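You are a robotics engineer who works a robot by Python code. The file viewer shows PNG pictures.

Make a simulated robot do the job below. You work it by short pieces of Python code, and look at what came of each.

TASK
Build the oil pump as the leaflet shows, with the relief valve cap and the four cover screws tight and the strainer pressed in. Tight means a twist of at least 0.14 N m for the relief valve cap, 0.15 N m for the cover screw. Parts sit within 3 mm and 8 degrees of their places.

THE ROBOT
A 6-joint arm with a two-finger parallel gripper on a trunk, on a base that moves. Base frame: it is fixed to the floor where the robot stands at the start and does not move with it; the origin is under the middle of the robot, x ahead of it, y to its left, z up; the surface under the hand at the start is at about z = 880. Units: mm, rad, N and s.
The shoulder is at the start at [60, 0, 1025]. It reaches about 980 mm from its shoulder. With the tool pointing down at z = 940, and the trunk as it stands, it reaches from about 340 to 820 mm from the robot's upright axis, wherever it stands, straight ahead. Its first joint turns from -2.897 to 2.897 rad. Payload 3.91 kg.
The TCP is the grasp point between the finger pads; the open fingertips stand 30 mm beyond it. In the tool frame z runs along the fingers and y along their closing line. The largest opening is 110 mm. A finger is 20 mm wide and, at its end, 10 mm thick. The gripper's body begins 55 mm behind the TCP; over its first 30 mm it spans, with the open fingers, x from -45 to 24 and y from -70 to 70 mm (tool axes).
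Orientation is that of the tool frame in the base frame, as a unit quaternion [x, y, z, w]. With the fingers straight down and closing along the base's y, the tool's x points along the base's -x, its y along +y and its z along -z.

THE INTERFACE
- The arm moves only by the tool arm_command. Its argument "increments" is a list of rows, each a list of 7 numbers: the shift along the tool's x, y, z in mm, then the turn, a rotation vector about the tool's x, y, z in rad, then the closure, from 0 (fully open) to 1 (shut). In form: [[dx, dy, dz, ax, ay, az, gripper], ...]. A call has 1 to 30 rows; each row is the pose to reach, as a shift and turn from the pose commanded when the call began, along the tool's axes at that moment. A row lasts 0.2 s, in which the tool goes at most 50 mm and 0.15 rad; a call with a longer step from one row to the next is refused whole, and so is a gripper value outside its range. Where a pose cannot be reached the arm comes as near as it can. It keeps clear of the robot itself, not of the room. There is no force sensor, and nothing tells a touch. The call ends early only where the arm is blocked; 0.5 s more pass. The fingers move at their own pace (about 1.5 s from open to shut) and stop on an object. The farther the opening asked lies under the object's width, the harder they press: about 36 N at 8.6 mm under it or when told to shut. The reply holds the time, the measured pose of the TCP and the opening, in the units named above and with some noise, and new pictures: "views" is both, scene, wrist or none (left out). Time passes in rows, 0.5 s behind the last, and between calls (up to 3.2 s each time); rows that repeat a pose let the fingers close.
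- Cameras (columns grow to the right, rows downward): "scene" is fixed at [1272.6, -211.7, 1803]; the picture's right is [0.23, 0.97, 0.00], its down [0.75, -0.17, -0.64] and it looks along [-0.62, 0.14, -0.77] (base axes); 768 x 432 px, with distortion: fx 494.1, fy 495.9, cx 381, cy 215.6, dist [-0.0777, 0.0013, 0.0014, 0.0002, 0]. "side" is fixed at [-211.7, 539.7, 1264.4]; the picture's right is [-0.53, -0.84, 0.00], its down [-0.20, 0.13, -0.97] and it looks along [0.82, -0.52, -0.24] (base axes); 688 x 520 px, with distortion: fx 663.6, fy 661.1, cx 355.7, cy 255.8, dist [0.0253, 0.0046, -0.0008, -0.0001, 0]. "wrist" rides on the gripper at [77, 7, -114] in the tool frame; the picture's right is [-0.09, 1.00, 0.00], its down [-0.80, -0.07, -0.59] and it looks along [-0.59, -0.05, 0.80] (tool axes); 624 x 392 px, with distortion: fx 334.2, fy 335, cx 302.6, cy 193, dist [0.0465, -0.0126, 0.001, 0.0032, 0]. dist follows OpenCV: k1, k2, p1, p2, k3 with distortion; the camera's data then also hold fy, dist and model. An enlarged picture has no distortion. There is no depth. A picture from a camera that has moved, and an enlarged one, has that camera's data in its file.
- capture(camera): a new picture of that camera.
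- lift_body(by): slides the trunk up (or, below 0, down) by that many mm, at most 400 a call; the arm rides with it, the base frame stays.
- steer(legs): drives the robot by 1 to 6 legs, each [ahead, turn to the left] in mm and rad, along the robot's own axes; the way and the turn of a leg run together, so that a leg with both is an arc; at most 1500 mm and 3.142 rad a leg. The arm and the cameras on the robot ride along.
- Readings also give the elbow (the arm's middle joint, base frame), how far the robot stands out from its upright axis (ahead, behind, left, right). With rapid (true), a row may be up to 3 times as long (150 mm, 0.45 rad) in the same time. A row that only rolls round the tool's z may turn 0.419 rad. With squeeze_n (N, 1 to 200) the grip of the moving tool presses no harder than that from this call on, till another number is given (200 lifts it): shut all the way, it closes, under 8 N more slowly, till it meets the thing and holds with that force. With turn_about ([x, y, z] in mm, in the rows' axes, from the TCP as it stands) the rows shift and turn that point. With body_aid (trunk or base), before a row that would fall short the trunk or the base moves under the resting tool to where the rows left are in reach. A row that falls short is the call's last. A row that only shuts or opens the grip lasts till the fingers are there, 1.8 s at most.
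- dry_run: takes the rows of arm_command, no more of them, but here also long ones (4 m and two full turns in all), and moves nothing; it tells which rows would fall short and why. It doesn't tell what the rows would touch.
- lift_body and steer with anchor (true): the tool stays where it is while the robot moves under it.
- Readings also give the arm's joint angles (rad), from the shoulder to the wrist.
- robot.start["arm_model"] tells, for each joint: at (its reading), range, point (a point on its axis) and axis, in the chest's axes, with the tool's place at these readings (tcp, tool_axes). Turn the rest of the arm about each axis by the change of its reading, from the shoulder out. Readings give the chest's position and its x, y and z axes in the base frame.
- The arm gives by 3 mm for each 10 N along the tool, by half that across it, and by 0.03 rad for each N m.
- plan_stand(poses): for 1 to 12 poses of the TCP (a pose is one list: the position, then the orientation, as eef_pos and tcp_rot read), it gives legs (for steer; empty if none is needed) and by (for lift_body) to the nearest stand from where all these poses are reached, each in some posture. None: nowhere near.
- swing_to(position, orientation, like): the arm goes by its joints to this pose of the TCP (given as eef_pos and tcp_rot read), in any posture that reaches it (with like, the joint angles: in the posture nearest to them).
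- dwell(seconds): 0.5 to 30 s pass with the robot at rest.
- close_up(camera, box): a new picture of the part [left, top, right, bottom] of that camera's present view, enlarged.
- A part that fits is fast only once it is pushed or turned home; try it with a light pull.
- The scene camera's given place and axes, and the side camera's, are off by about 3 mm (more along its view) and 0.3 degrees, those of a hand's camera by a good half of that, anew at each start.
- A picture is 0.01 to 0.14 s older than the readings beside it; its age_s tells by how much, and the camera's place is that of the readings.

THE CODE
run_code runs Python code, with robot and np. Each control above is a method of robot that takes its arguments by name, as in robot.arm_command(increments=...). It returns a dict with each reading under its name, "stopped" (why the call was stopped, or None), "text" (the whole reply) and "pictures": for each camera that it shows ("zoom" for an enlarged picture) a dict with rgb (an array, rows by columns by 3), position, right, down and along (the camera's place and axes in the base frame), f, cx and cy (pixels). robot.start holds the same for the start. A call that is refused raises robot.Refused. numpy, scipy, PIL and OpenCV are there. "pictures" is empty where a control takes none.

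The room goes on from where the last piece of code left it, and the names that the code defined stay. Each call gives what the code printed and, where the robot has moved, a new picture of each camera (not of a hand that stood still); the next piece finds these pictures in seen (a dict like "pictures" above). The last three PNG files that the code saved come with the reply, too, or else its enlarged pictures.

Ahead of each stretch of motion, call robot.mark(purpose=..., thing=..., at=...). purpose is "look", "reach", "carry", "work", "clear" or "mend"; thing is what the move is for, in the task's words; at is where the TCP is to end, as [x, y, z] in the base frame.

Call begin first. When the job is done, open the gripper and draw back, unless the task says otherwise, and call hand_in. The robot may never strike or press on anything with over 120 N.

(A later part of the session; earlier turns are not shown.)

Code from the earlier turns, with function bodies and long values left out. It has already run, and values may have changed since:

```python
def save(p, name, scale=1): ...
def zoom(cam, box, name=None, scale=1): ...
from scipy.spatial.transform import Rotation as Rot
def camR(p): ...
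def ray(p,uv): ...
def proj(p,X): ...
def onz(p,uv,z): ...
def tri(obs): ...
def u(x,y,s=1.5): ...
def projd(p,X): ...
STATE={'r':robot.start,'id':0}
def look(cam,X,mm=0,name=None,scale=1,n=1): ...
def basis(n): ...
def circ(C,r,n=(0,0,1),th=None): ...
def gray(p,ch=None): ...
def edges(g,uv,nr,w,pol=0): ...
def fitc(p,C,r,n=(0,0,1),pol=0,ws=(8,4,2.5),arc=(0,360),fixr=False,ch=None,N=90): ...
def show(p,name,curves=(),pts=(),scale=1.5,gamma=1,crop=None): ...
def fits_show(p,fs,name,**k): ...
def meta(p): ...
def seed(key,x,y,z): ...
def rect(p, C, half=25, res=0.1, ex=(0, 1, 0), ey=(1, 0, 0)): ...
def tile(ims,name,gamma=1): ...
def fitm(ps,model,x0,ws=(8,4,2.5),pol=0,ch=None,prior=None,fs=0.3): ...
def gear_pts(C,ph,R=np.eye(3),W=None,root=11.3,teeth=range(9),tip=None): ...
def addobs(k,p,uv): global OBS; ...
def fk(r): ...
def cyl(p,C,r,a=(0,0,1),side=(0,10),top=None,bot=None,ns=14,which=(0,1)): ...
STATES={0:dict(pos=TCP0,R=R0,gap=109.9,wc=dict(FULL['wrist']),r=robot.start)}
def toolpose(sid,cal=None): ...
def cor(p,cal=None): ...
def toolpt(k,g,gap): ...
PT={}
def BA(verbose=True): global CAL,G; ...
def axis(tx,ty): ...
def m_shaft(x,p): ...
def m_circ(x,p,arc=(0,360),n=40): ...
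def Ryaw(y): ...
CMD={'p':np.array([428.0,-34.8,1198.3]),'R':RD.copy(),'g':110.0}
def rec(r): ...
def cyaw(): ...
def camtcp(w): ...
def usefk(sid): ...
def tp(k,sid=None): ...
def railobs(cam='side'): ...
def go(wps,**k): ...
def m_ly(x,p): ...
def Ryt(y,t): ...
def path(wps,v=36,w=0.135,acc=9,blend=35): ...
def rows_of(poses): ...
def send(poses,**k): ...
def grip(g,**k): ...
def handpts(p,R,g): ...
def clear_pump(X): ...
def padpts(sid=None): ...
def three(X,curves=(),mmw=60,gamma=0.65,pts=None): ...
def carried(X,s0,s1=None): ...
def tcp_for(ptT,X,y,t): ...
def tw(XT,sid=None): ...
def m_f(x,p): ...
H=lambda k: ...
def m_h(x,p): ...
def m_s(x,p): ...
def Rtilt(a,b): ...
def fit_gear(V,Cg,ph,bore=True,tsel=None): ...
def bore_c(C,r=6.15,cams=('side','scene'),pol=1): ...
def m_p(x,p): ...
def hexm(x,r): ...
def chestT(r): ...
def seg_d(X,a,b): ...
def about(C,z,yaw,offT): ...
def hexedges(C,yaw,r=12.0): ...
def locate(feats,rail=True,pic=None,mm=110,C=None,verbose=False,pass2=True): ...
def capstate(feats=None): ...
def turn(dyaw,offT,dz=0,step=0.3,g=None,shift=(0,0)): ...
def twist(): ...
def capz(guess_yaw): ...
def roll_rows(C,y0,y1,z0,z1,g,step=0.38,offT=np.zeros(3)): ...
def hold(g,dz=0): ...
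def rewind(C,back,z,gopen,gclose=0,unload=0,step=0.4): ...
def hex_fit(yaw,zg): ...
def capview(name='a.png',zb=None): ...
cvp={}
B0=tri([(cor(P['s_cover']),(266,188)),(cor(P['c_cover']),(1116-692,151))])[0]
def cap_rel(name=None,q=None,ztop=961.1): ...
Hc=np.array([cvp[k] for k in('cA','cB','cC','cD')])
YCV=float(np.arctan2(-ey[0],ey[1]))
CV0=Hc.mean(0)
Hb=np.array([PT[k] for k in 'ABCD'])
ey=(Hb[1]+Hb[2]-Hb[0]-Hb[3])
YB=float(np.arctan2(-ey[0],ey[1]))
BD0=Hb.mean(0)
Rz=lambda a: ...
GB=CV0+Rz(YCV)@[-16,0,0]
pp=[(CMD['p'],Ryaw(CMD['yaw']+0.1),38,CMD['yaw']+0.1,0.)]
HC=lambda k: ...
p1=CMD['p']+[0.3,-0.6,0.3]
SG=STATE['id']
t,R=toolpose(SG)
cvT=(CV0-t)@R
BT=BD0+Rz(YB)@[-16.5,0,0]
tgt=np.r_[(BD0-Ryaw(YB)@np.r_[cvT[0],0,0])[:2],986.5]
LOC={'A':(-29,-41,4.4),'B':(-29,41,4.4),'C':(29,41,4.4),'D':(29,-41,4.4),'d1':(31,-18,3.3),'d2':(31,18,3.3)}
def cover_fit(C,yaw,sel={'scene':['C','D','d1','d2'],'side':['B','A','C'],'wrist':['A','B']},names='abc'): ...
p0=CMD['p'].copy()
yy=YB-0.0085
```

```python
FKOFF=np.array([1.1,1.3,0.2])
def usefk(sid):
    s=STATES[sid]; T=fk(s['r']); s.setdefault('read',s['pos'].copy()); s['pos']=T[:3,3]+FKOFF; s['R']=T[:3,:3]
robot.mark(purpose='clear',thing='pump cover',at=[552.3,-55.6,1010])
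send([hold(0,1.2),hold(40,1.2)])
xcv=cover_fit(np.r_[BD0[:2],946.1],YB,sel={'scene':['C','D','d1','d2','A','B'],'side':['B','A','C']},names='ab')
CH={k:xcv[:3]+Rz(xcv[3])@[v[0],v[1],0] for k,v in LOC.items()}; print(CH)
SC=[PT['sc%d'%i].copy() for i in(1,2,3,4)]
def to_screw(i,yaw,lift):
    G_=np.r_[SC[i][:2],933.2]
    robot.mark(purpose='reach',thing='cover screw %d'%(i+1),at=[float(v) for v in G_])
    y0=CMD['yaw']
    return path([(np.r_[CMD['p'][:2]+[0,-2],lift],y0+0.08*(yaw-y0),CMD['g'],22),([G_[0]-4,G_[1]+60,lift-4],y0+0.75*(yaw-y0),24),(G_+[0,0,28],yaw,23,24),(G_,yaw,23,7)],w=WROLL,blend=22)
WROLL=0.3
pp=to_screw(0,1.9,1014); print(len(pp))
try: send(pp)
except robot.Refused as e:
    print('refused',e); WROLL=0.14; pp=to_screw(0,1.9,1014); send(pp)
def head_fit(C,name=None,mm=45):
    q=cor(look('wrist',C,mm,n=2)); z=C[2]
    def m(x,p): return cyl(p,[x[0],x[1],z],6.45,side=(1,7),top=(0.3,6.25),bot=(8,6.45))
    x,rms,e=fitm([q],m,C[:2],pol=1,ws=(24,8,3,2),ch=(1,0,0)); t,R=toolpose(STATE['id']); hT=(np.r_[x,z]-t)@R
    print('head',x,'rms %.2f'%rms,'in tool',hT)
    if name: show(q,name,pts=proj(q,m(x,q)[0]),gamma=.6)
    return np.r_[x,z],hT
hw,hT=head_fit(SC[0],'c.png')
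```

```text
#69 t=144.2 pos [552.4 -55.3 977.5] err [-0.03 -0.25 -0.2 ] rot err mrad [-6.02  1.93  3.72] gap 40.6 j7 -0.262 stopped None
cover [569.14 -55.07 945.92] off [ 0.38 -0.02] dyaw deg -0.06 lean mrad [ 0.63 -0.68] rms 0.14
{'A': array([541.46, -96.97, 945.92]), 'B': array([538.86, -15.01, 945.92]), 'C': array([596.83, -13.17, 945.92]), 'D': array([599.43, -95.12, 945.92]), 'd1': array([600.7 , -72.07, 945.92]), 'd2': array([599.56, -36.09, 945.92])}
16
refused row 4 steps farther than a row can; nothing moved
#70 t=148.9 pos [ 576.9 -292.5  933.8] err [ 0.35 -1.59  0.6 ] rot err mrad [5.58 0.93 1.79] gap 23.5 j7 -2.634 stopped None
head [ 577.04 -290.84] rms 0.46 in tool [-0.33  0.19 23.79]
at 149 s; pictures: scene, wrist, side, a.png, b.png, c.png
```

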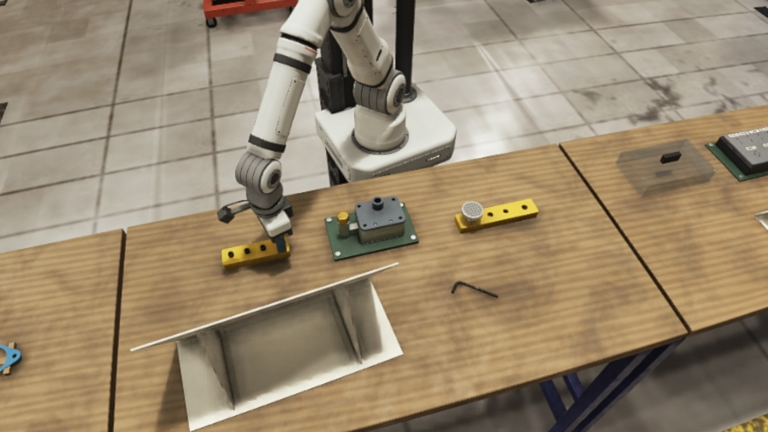

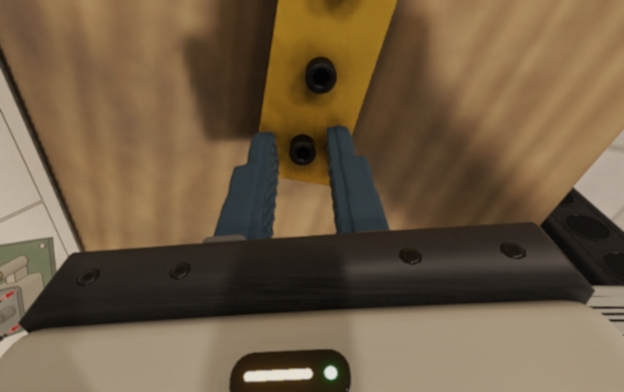

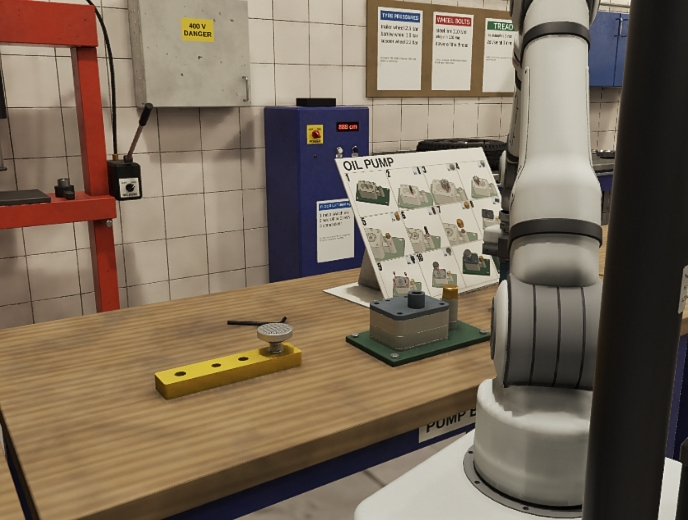

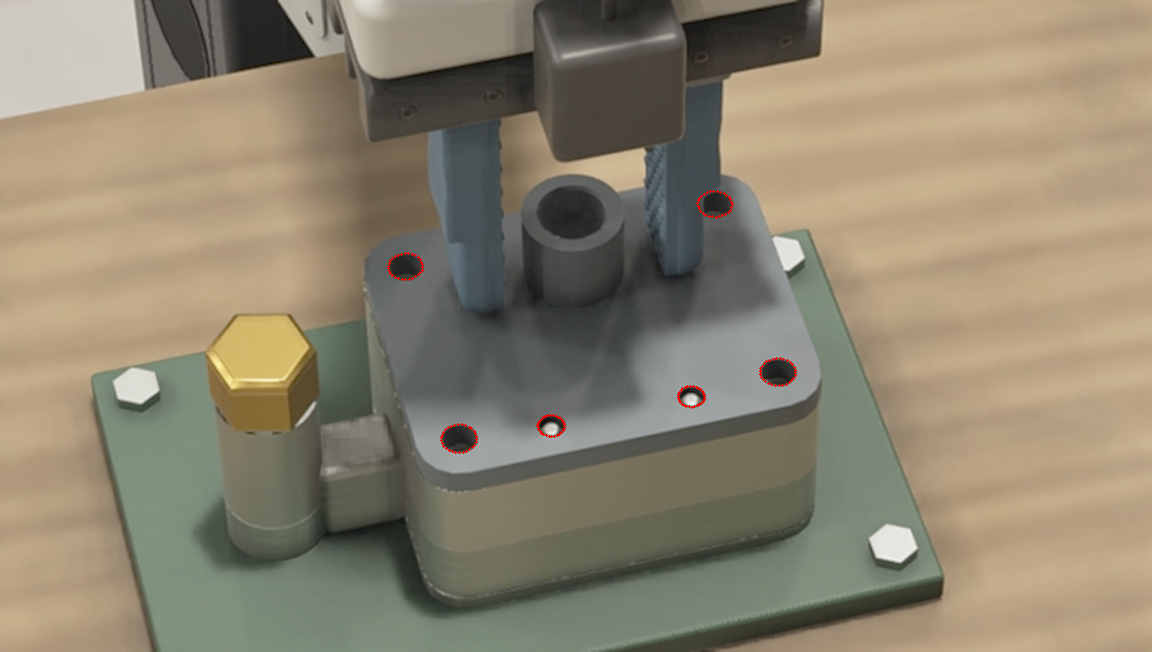

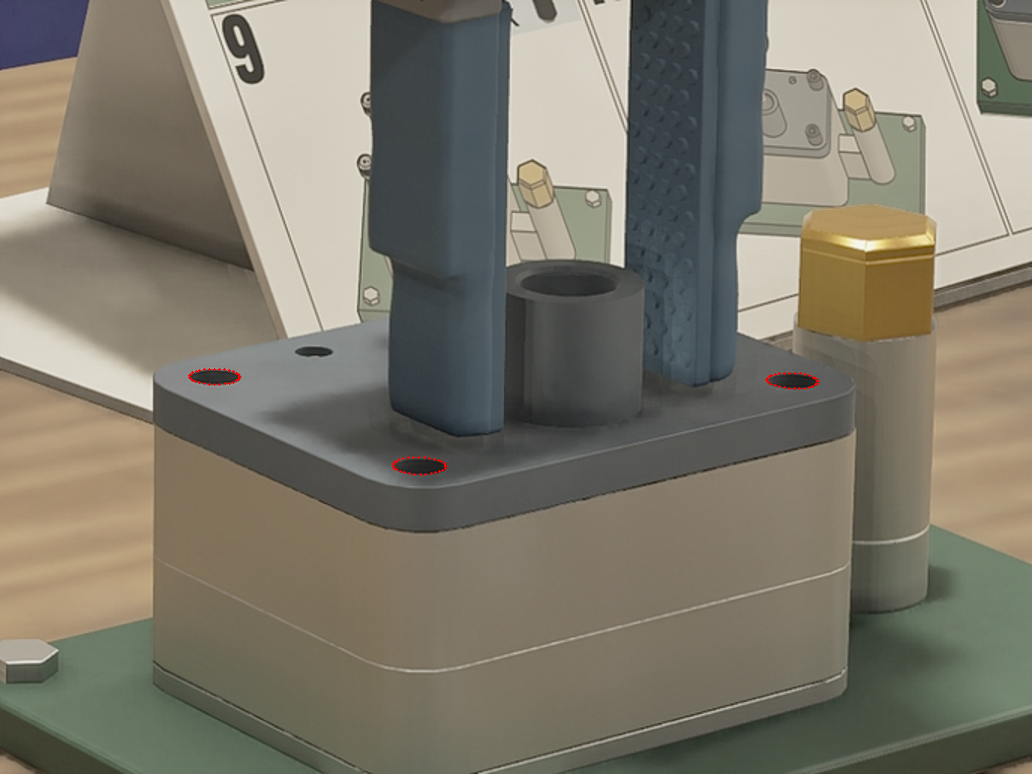

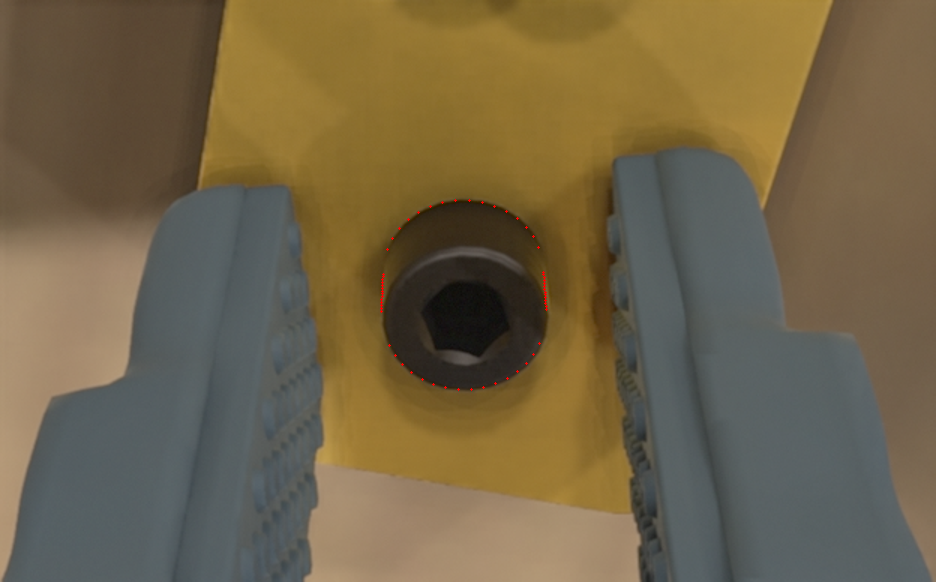

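```python
def grab_screw(hT,ztarget=23.1):
    p1=CMD['p']+CMD['R']@[hT[0]*0.8,hT[1]*0.8,hT[2]-ztarget]
    send([(p1,CMD['R'],CMD['g'],CMD['yaw'],0.),(p1,CMD['R'],0,CMD['yaw'],0.)])
    if STATE['r']['finger_gap']>13.5: grip(0)
grab_screw(hT); hw,hT=head_fit(SC[0])
robot.mark(purpose='carry',thing='cover screw 1',at=[541.2,-97.0,983])
go([(CMD['p']+[0,0,30],CMD['yaw'],0,7)])
Ch=tw(hT)
V=three(Ch-[0,0,12],[circ(Ch,6.45),circ(Ch-[0,0,8],6.45),circ(Ch-[0,0,24],3.9)],mmw=45)
```

```text
#71 t=149.8 pos [ 577.  -292.1  932.5] err [ 0.68 -1.39 -0.01] rot err mrad [3.95 2.09 1.79] gap 11.5 j7 -2.634 stopped None
head [ 576.9  -290.44] rms 0.45 in tool [-0.42  0.02 23.33]
#72 t=151.2 pos [ 576.2 -291.5  961.7] err [-0.12 -0.79 -0.81] rot err mrad [3.95 2.09 1.79] gap 11.5 j7 -2.634 stopped None
   fk [ 577.09 -290.74  963.4 ] fk-cmd [ 0.77 -0.03  0.9 ]
at 151 s; pictures: scene, wrist, side, a.png, b.png, c.png
```

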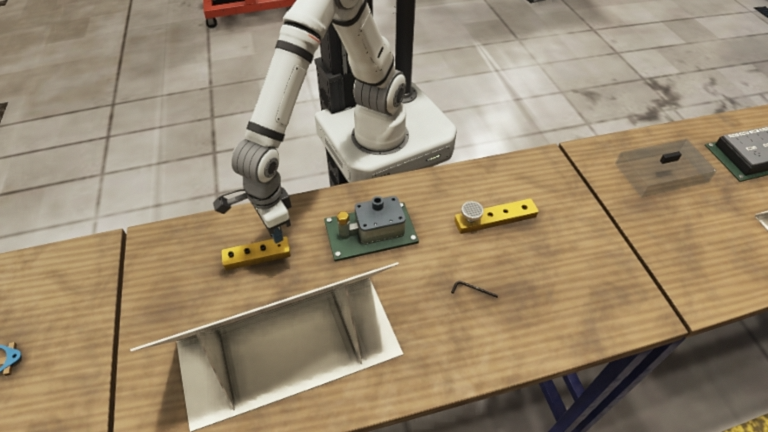

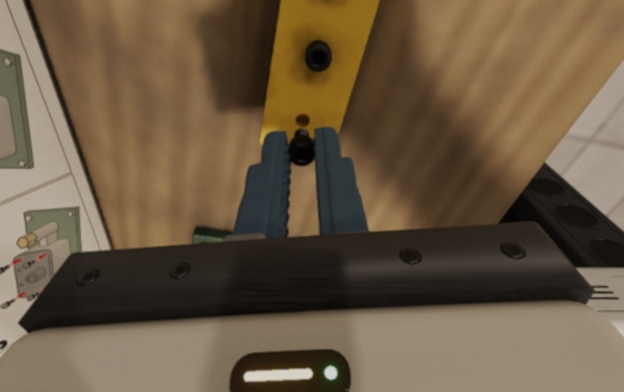

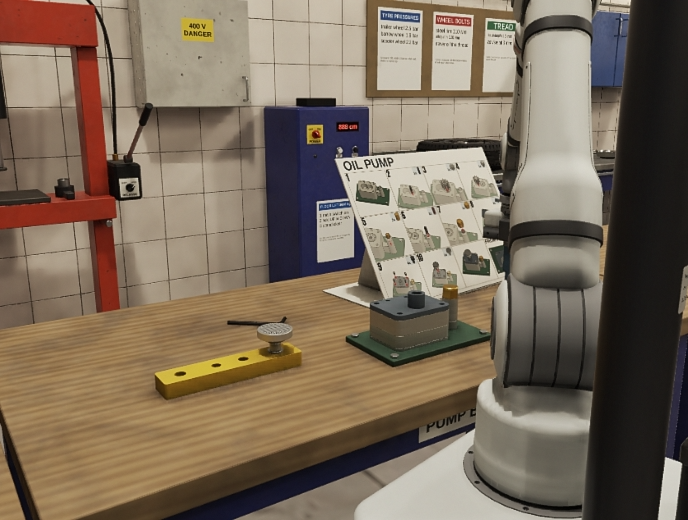

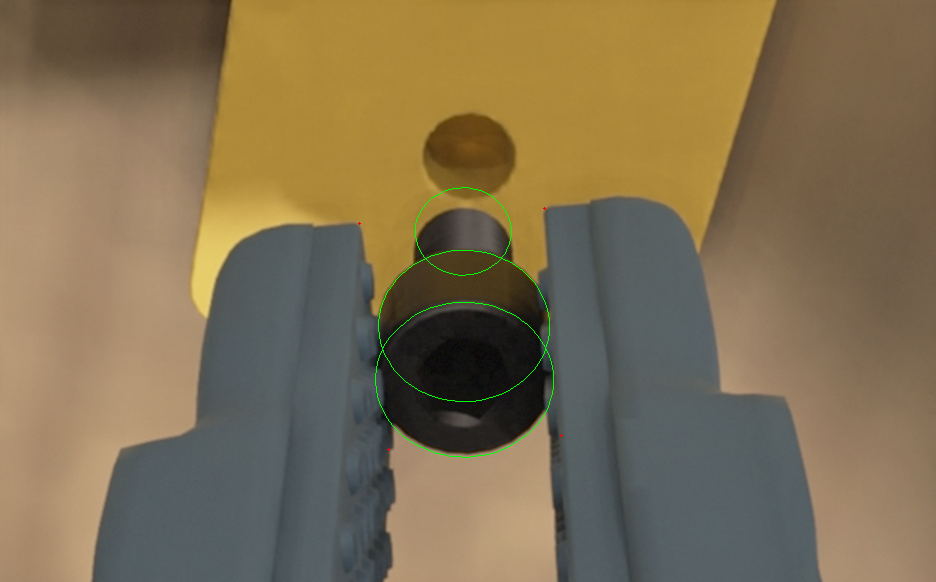

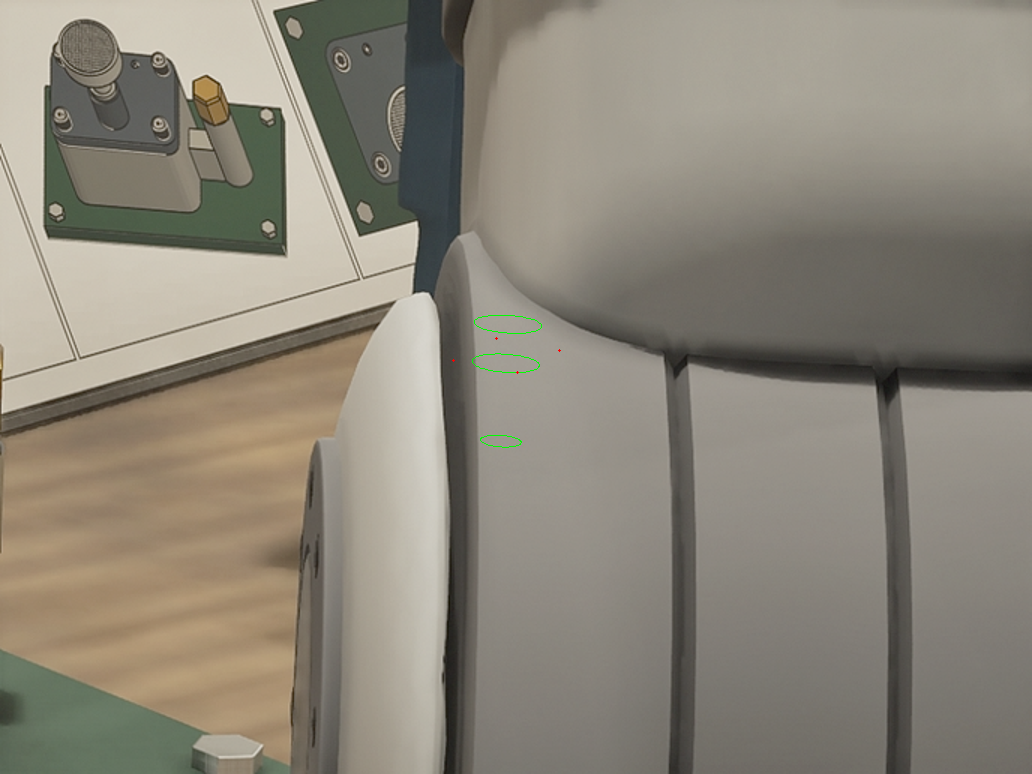

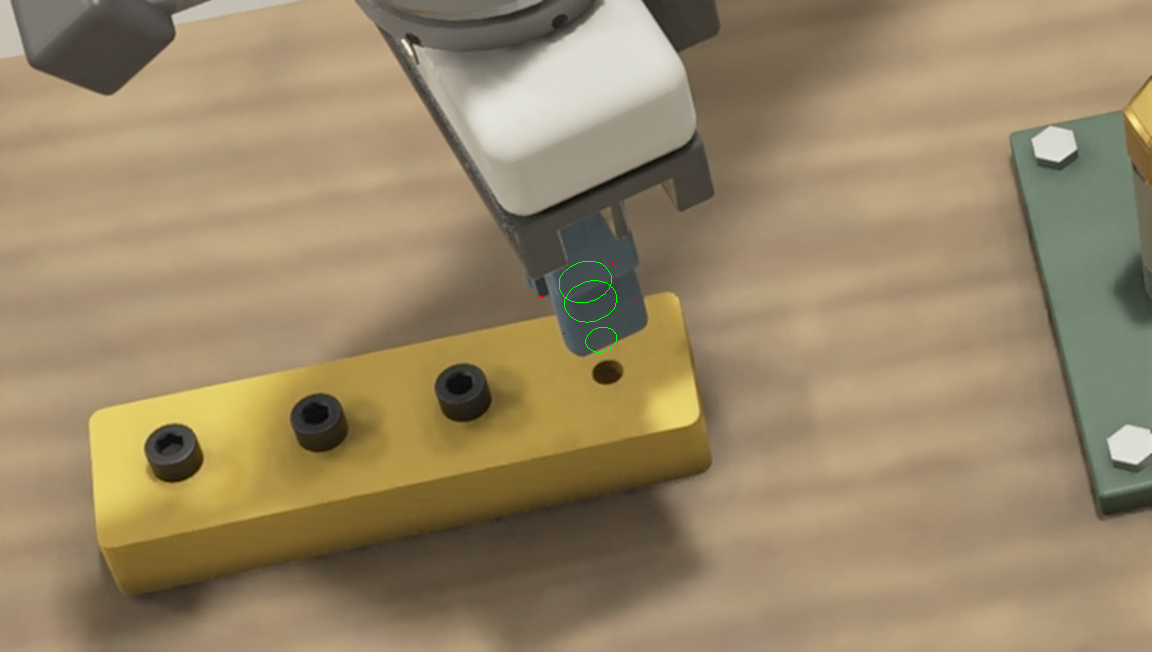

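```python
HOLE={k:np.r_[(0.65*PT[k]+0.35*CH[k])[:2],946.0] for k in 'ABCD'}
YMAX={'A':2.47,'B':2.7,'C':2.72,'D':2.52}
BOSSW=xcv[:3]+Rz(xcv[3])@[-16.5,0,22]
def carry_screw(k,hT,bias=(0,0,0.4),L=20.5):
    yaw=YMAX[k]; e=about(HOLE[k],946+2.2+L+hT[2],yaw,hT)-np.array(bias); y0=CMD['yaw']
    go([(np.r_[CMD['p'][:2]+[-1,5],1021],y0+0.1*(yaw-y0),0,22),(np.r_[e[:2]+[0,-4],1024],yaw-0.05,0,30),(e,yaw,0,7)],blend=22)
carry_screw('A',hT)
def covfeats(skip=()): return [(CH[k],LOC[k][2],(0,360),1) for k in CH if k not in skip]
locate(covfeats('A'),C=(HOLE['A']+BD0+[0,0,8])/2,mm=120,verbose=True)
Ch=tw(hT); print(Ch-HOLE['A'])
V=three(Ch-[0,0,14],[circ(Ch,6.45),circ(Ch-[0,0,8],6.45),circ(Ch-[0,0,20.5],3.3),circ(CH['A'],4.4)],mmw=45)
```

```text
#73 t=154.8 pos [541.5 -97.5 990.1] err [-0.09 -0.28 -1.53] rot err mrad [-3.12  3.21 -5.44] gap 11.5 j7 -2.829 stopped None
   fk [541.8  -97.33 991.36] fk-cmd [ 0.21 -0.11 -0.28]
  w [ 0.04 -0.03  0.  ] 0.2
  w [0.01 0.03 0.  ] 0.16
  w [-0.    0.05  0.  ] 0.24
  w [ 0. -0.  0.] 0.21
  w [-0.   -0.04  0.  ] 0.13
   side [ 0.06  0.08 -0.08] 0.28
   side [ 0.03  0.04 -0.09] 0.24
   side [0.01 0.01 0.06] 0.17
   side [-0.01 -0.01  0.07] 0.18
   scene [-0.38 -0.47  0.65] 0.41
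   scene [0.15 0.18 0.65] 0.33
   scene [0.15 0.19 0.68] 0.42
   scene [0.11 0.14 1.29] 0.51
locate wwwwwssss cost 2.1 pos [541.69 -97.24 991.15] pos-cmd [ 0.1  -0.03 -0.48] rot-cmd [-3.09  2.1  -3.35]
[ 0.05 -0.1  21.82]
at 155 s; pictures: scene, wrist, side, a.png, b.png, c.png
```

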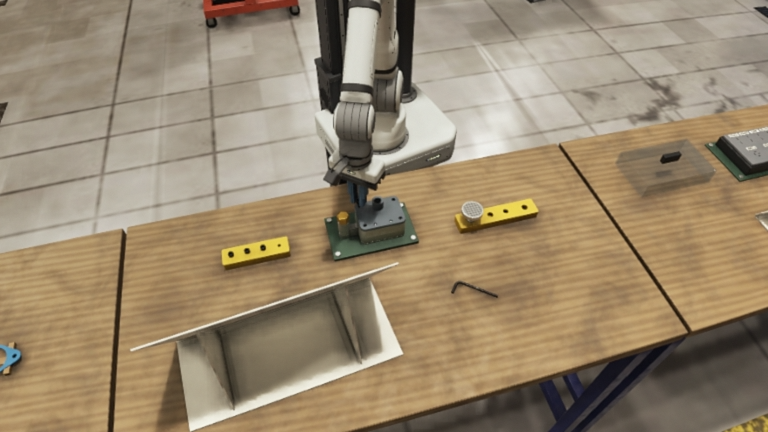

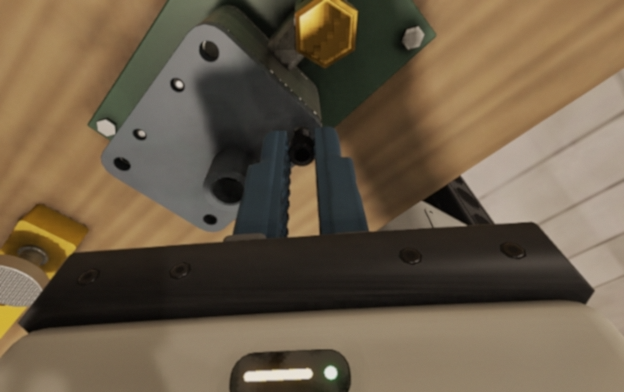

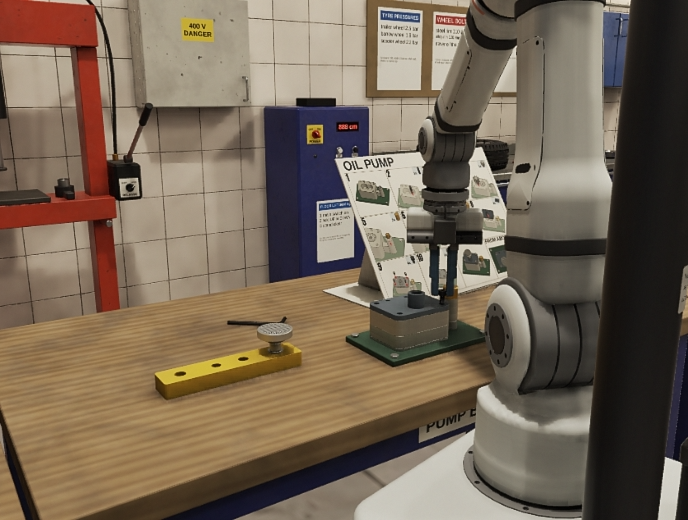

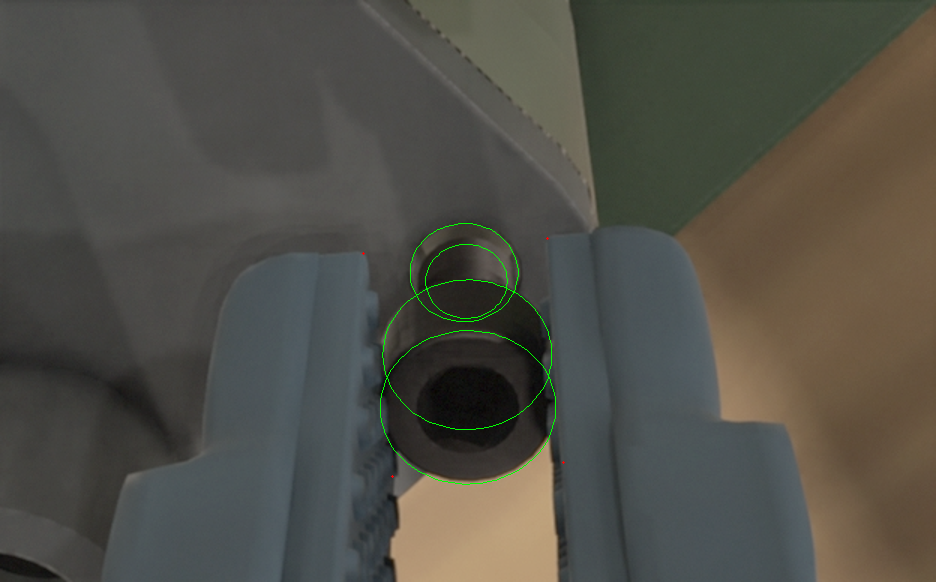

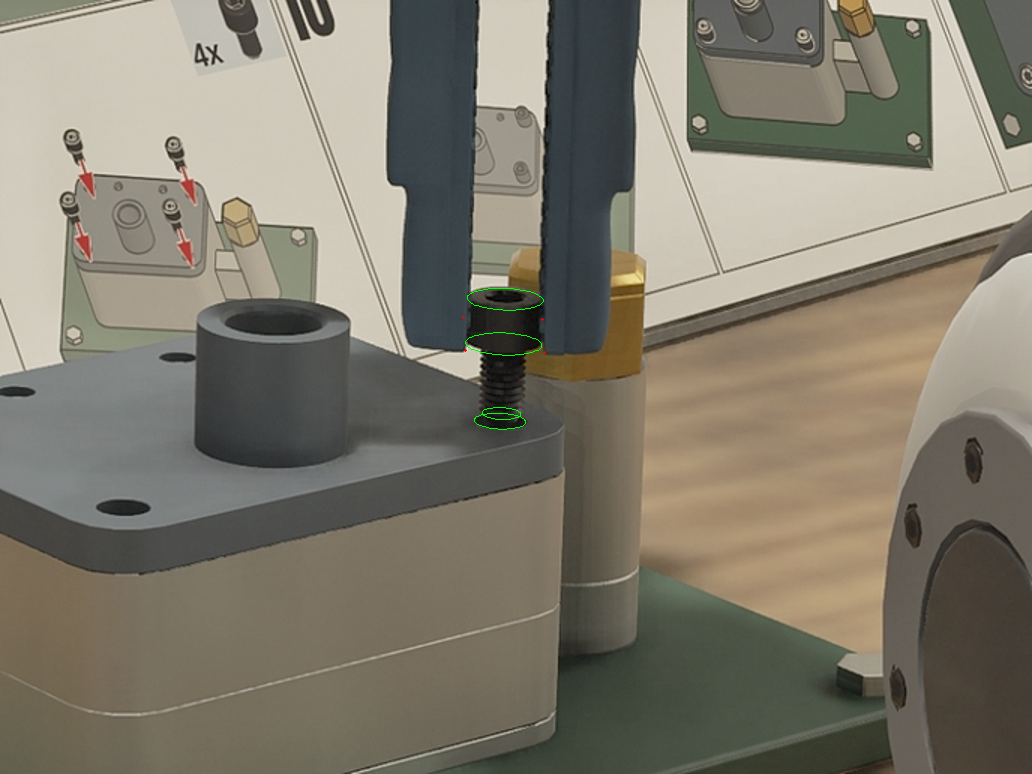

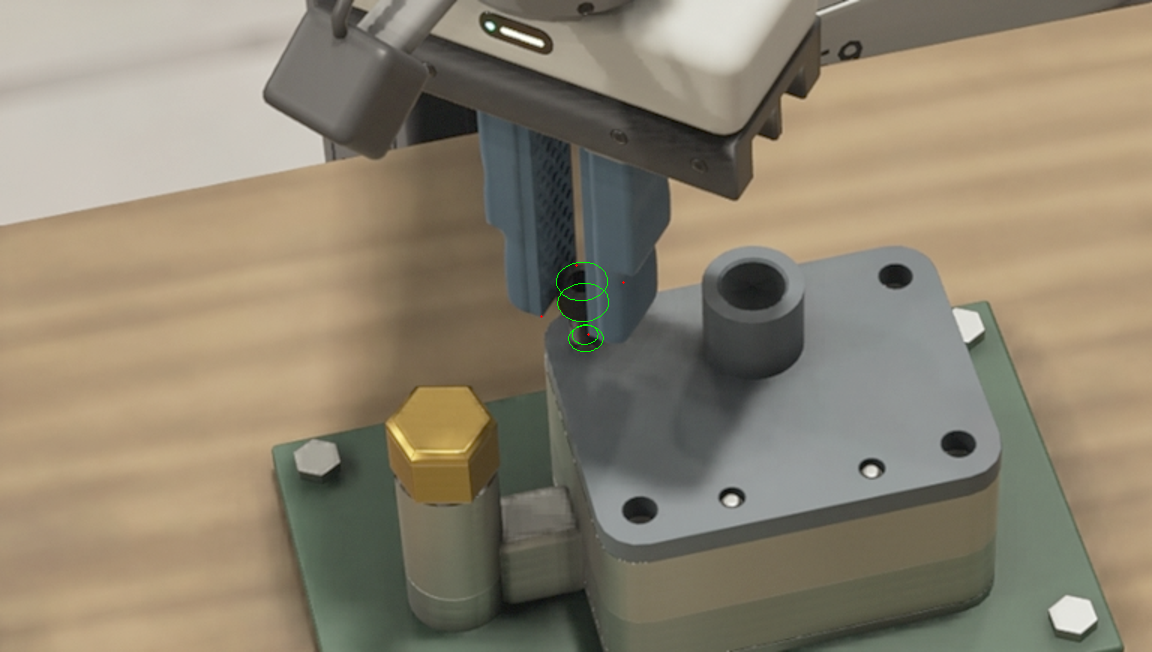

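```python
p0=CMD['p'].copy(); y_=CMD['yaw']
send([(p0+[0,0.05,dz],CMD['R'],0,y_,0.) for dz in(-1.2,-3.5,-6.5,-9.5,-11.2,-12)])
def sview(k,ztop,name='a.png'):
    q=cor(look('side',HOLE[k]+[0,0,8],n=2)); C=np.r_[PT[k][:2],ztop]
    show(q,name,[circ(C,6.45),circ(C-[0,0,8],6.45),circ(CH[k],4.4)],pts=proj(q,padpts()),gamma=.5,scale=3,crop=(700,450,1350,1000))
locate(covfeats('A'),C=(HOLE['A']+BD0+[0,0,8])/2,mm=120)
Ch=tw(hT); print(Ch-HOLE['A'],'head gap',Ch[2]-8-946); sview('A',Ch[2])
```

```text
#74 t=156.2 pos [540.6 -98.1 980.6] err [-0.99 -0.93  0.97] rot err mrad [-3.12  3.21 -5.44] gap 11.5 j7 -2.829 stopped None
locate wwwwwssss cost 4.1 pos [541.21 -97.08 981.93] pos-cmd [-0.38  0.09  2.29] rot-cmd [-2.74  1.21 -3.48]
[-0.41  0.08 12.59] head gap 4.592793674192421
at 156 s; pictures: scene, wrist, side, a.png
```

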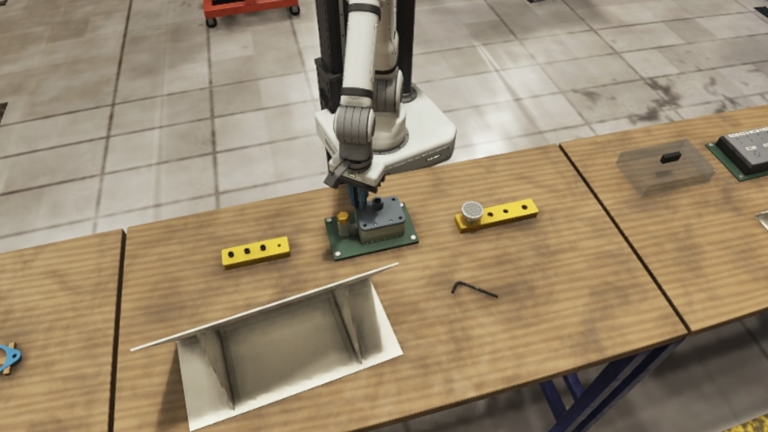

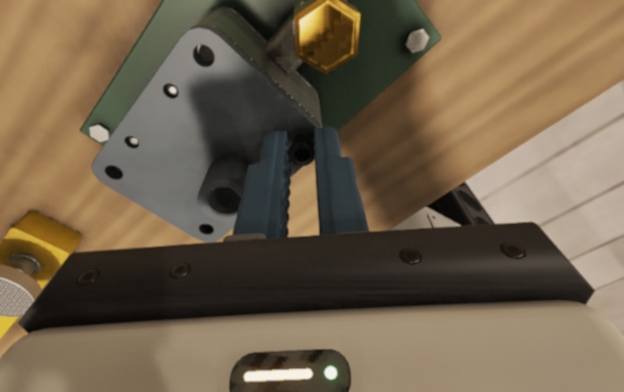

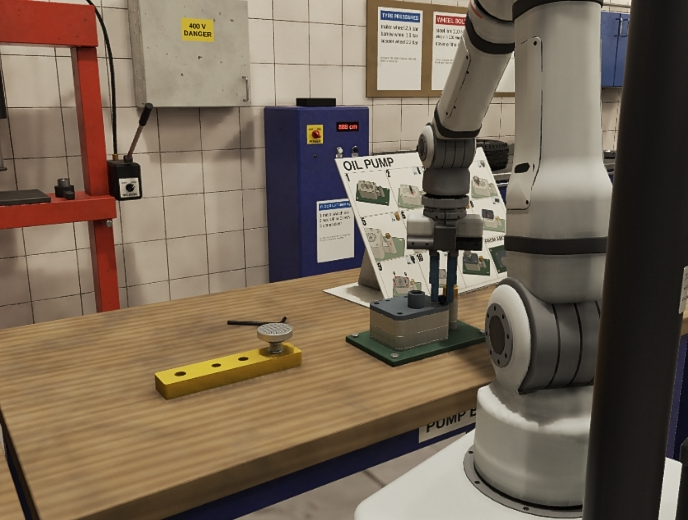

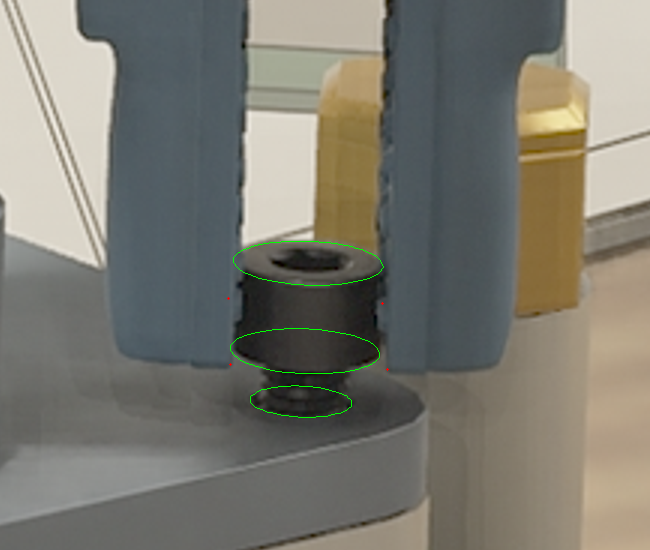

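```python
robot.mark(purpose='work',thing='cover screw 1',at=[541.2,-97.0,977.3])
CS=CMD['p'][:2]+(CMD['R']@np.r_[hT[:2],0])[:2]+[0.15,0]
y0=CMD['yaw']; send(roll_rows(CS,y0,y0-5.7,CMD['p'][2],CMD['p'][2]-0.8,0,0.38,offT=hT)); twist()
locate(covfeats('A'),C=(HOLE['A']+BD0+[0,0,8])/2,mm=120)
Ch=tw(hT); print(Ch-HOLE['A'],'head gap',Ch[2]-8-946); sview('A',Ch[2])
q=cor(look('wrist',Ch,30,n=3)); show(q,'b.png',[circ(Ch,6.45)],gamma=.45)
```

```text
#75 t=159.9 pos [541.4 -96.4 980.7] err [-0.42  0.54  1.87] rot err mrad [-1.91  2.09 -5.62] gap 11.5 j7 2.869 stopped None
   twist lag (fk) mrad -4.2
locate wwwwwsss cost 3.1 pos [541.29 -97.17 980.78] pos-cmd [-0.53 -0.22  1.94] rot-cmd [-1.34  1.05 -4.35]
[-0.4  -0.2  11.44] head gap 3.4436043446163467
at 160 s; pictures: scene, wrist, side, a.png, b.png
```

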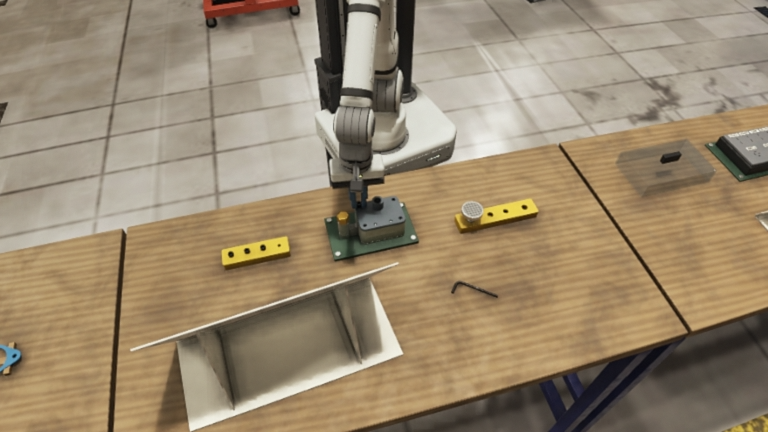

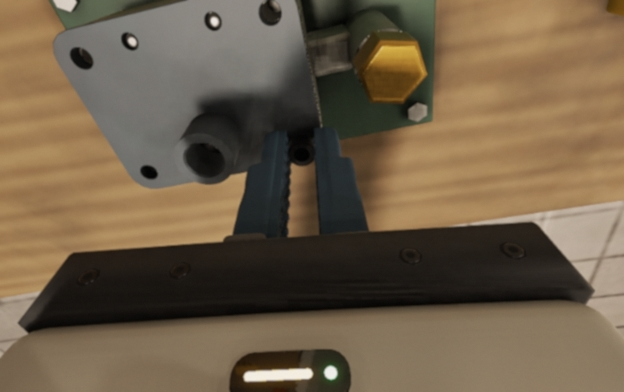

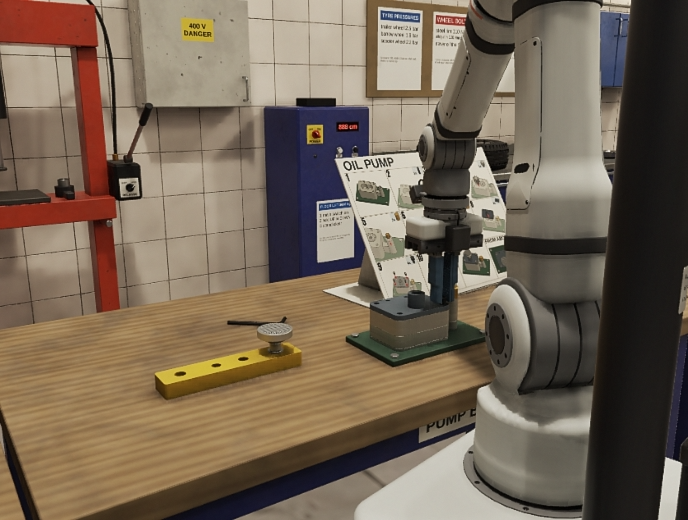

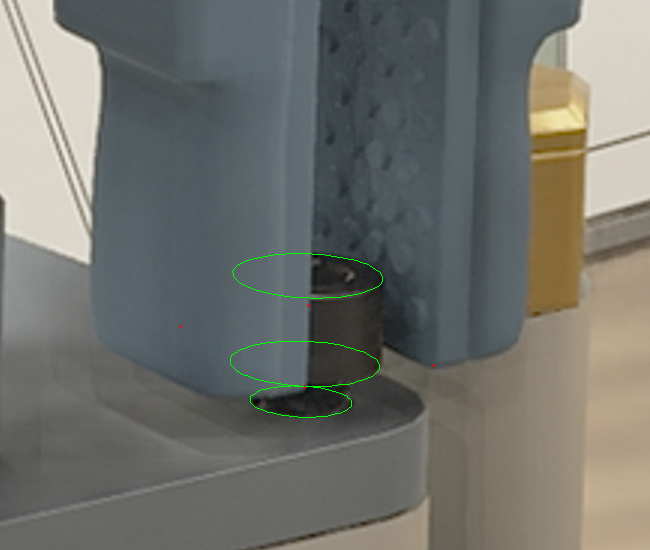

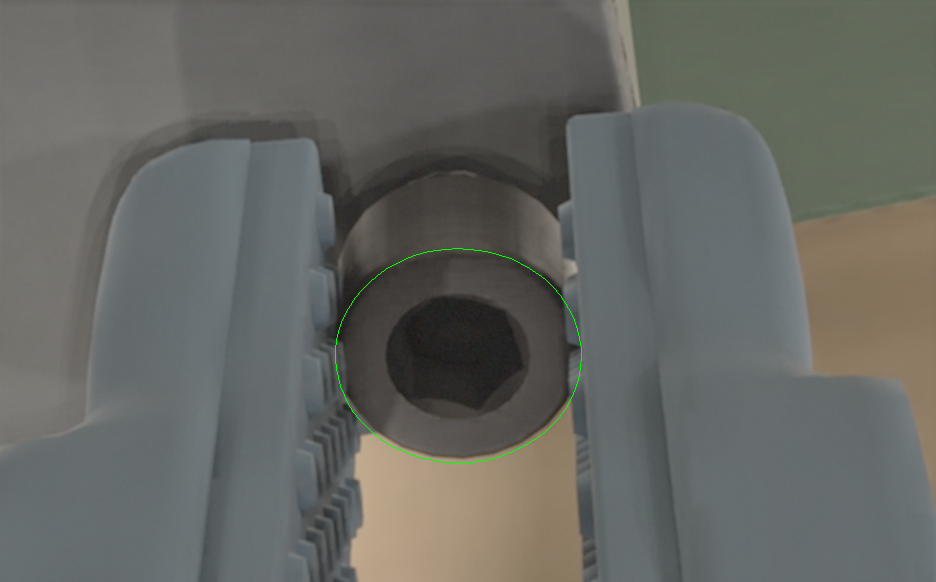

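```python
def yaw_lims():
    j7=STATE['r']['joint angles'][6]; y=CMD['yaw']+twist_q()*1e-3
    return y+(j7+2.955), y-(2.955-j7)
def twist_q(): return (Rot.from_matrix(fk(STATE['r'])[:3,:3]@CMD['R'].T).as_rotvec()[2])*1e3
PITCH=1.25/(2*np.pi)
def stroke(C,gap,ylo,yhi,ang=None,unload=0,press=0.5,zb=0.0):
    """regrip at yhi and turn; gap = head over cover now"""
    ang=yhi-ylo if ang is None else ang
    z=946+gap+31.4-zb
    send(rewind(C,yhi-CMD['yaw'],z,21,0,unload=unload)); l0=twist_q()
    if STATE['r']['finger_gap']>12.2: grip(0)
    send(roll_rows(C,yhi,yhi-ang,z,z-min(gap,ang*PITCH)-press,0,0.38)); l=twist_q(); print('   lag at grip %.1f, at end %.1f'%(l0,l))
    return gap-ang*PITCH,l
def head_z(k,zg,name='a.png'):
    """height of the head's top from the side camera (axis known)"""
    q=cor(look('side',HOLE[k]+[0,0,8],n=2)); t,R=toolpose(STATE['id'])
    sview(k,zg,name)
yhi,ylo=yaw_lims(); print(yhi,ylo)
CS=np.array([541.1,-96.95]); gapA=3.44
gapA,l=stroke(CS,gapA,ylo,yhi,unload=1.6)
gapA,l=stroke(CS,gapA,ylo,yhi,unload=0)
locate(covfeats('A'),C=(HOLE['A']+BD0+[0,0,8])/2,mm=120)
print('expected gap',gapA); sview('A',954+gapA)
```

```text
2.5897842283769767 -3.320215771623023
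#76 t=164.8 pos [540.3 -96.8 981.2] err [-0.8   0.15  0.36] rot err mrad [-2.76  4.94  3.17] gap 12.0 j7 -2.953 stopped None
#77 t=168.6 pos [541.6 -96.6 979.5] err [0.5  0.35 0.34] rot err mrad [4.16 1.64 0.38] gap 12.0 j7 2.951 stopped None
   lag at grip 1.1, at end -1.6
#78 t=173.4 pos [542.  -96.7 979.4] err [ 0.9   0.25 -0.26] rot err mrad [-1.38  2.47  3.17] gap 11.5 j7 -2.958 stopped None
#79 t=177.2 pos [541.1 -97.1 979.5] err [ 0.   -0.15  1.51] rot err mrad [ 1.81 -2.17  2.37] gap 11.5 j7 2.95 stopped None
   lag at grip 3.0, at end -0.6
locate wwwwwsss cost 2.9 pos [541.45 -97.2  978.96] pos-cmd [ 0.35 -0.25  0.97] rot-cmd [ 1.82 -0.02  1.36]
expected gap 1.0884857158172463
at 177 s; pictures: scene, wrist, side, a.png
```

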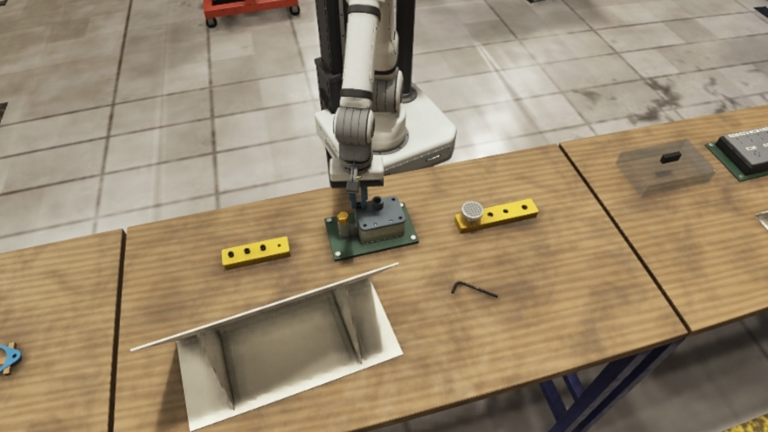

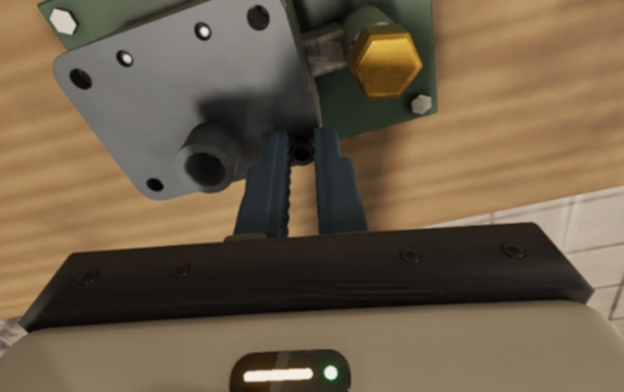

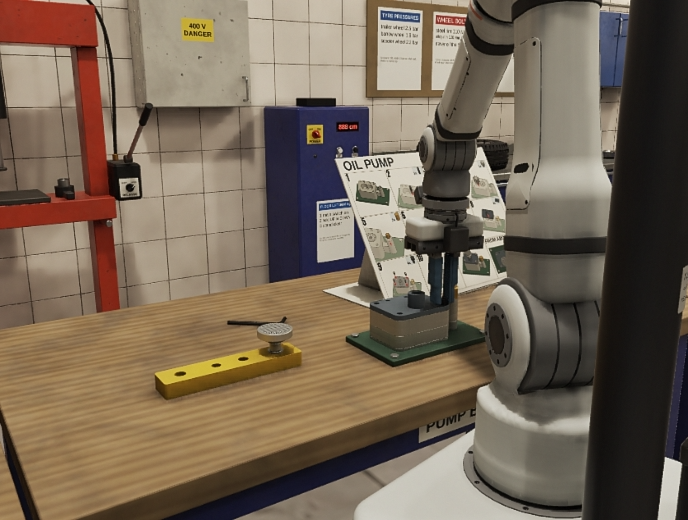

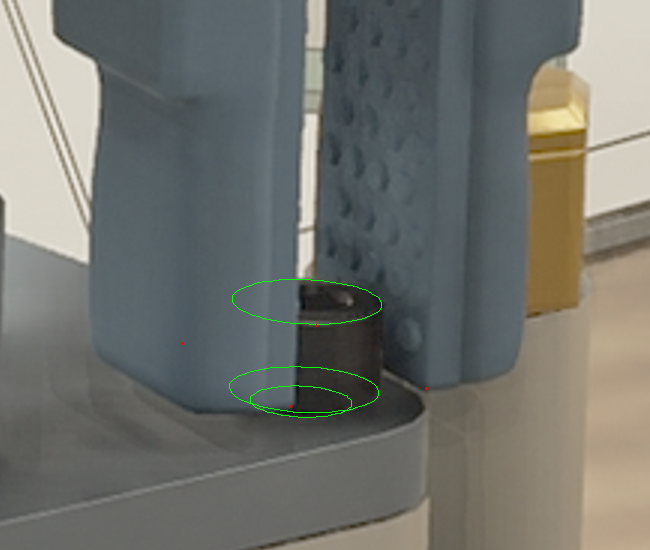

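```python
robot.mark(purpose='work',thing='cover screw 1',at=[541.1,-96.95,977.0])
gapA,l=stroke(CS,gapA,ylo,yhi)
print(gapA,l,STATE['r']['finger_gap'],CMD)
sview('A',954)
q=cor(look('wrist',np.r_[CS,954],45,n=2)); show(q,'b.png',gamma=.6)
```

```text
#80 t=182.1 pos [541.  -97.  979.2] err [-0.1  -0.05  0.71] rot err mrad [-3.3   3.01  3.17] gap 12.3 j7 -2.957 stopped None
#81 t=182.4 pos [541.  -97.  979.2] err [-0.1  -0.05  0.71] rot err mrad [-3.3   3.01  3.17] gap 12.3 j7 -2.955 stopped None
#82 t=186.3 pos [541.5 -96.8 976.7] err [ 0.4   0.15 -0.2 ] rot err mrad [0.36 3.98 0.38] gap 12.3 j7 2.955 stopped None
   lag at grip 5.2, at end -1.4
-0.08727142627413054 -1.429224763279684 12.3 {'p': array([541.1 , -96.95, 976.9 ]), 'R': array([[ 0.98, -0.18,  0.  ],
       [-0.18, -0.98,  0.  ],
       [ 0.  ,  0.  , -1.  ]]), 'g': 0, 'yaw': np.float64(-3.3202157716230234), 'tilt': 0.0}
at 186 s; pictures: scene, wrist, side, a.png, b.png
```

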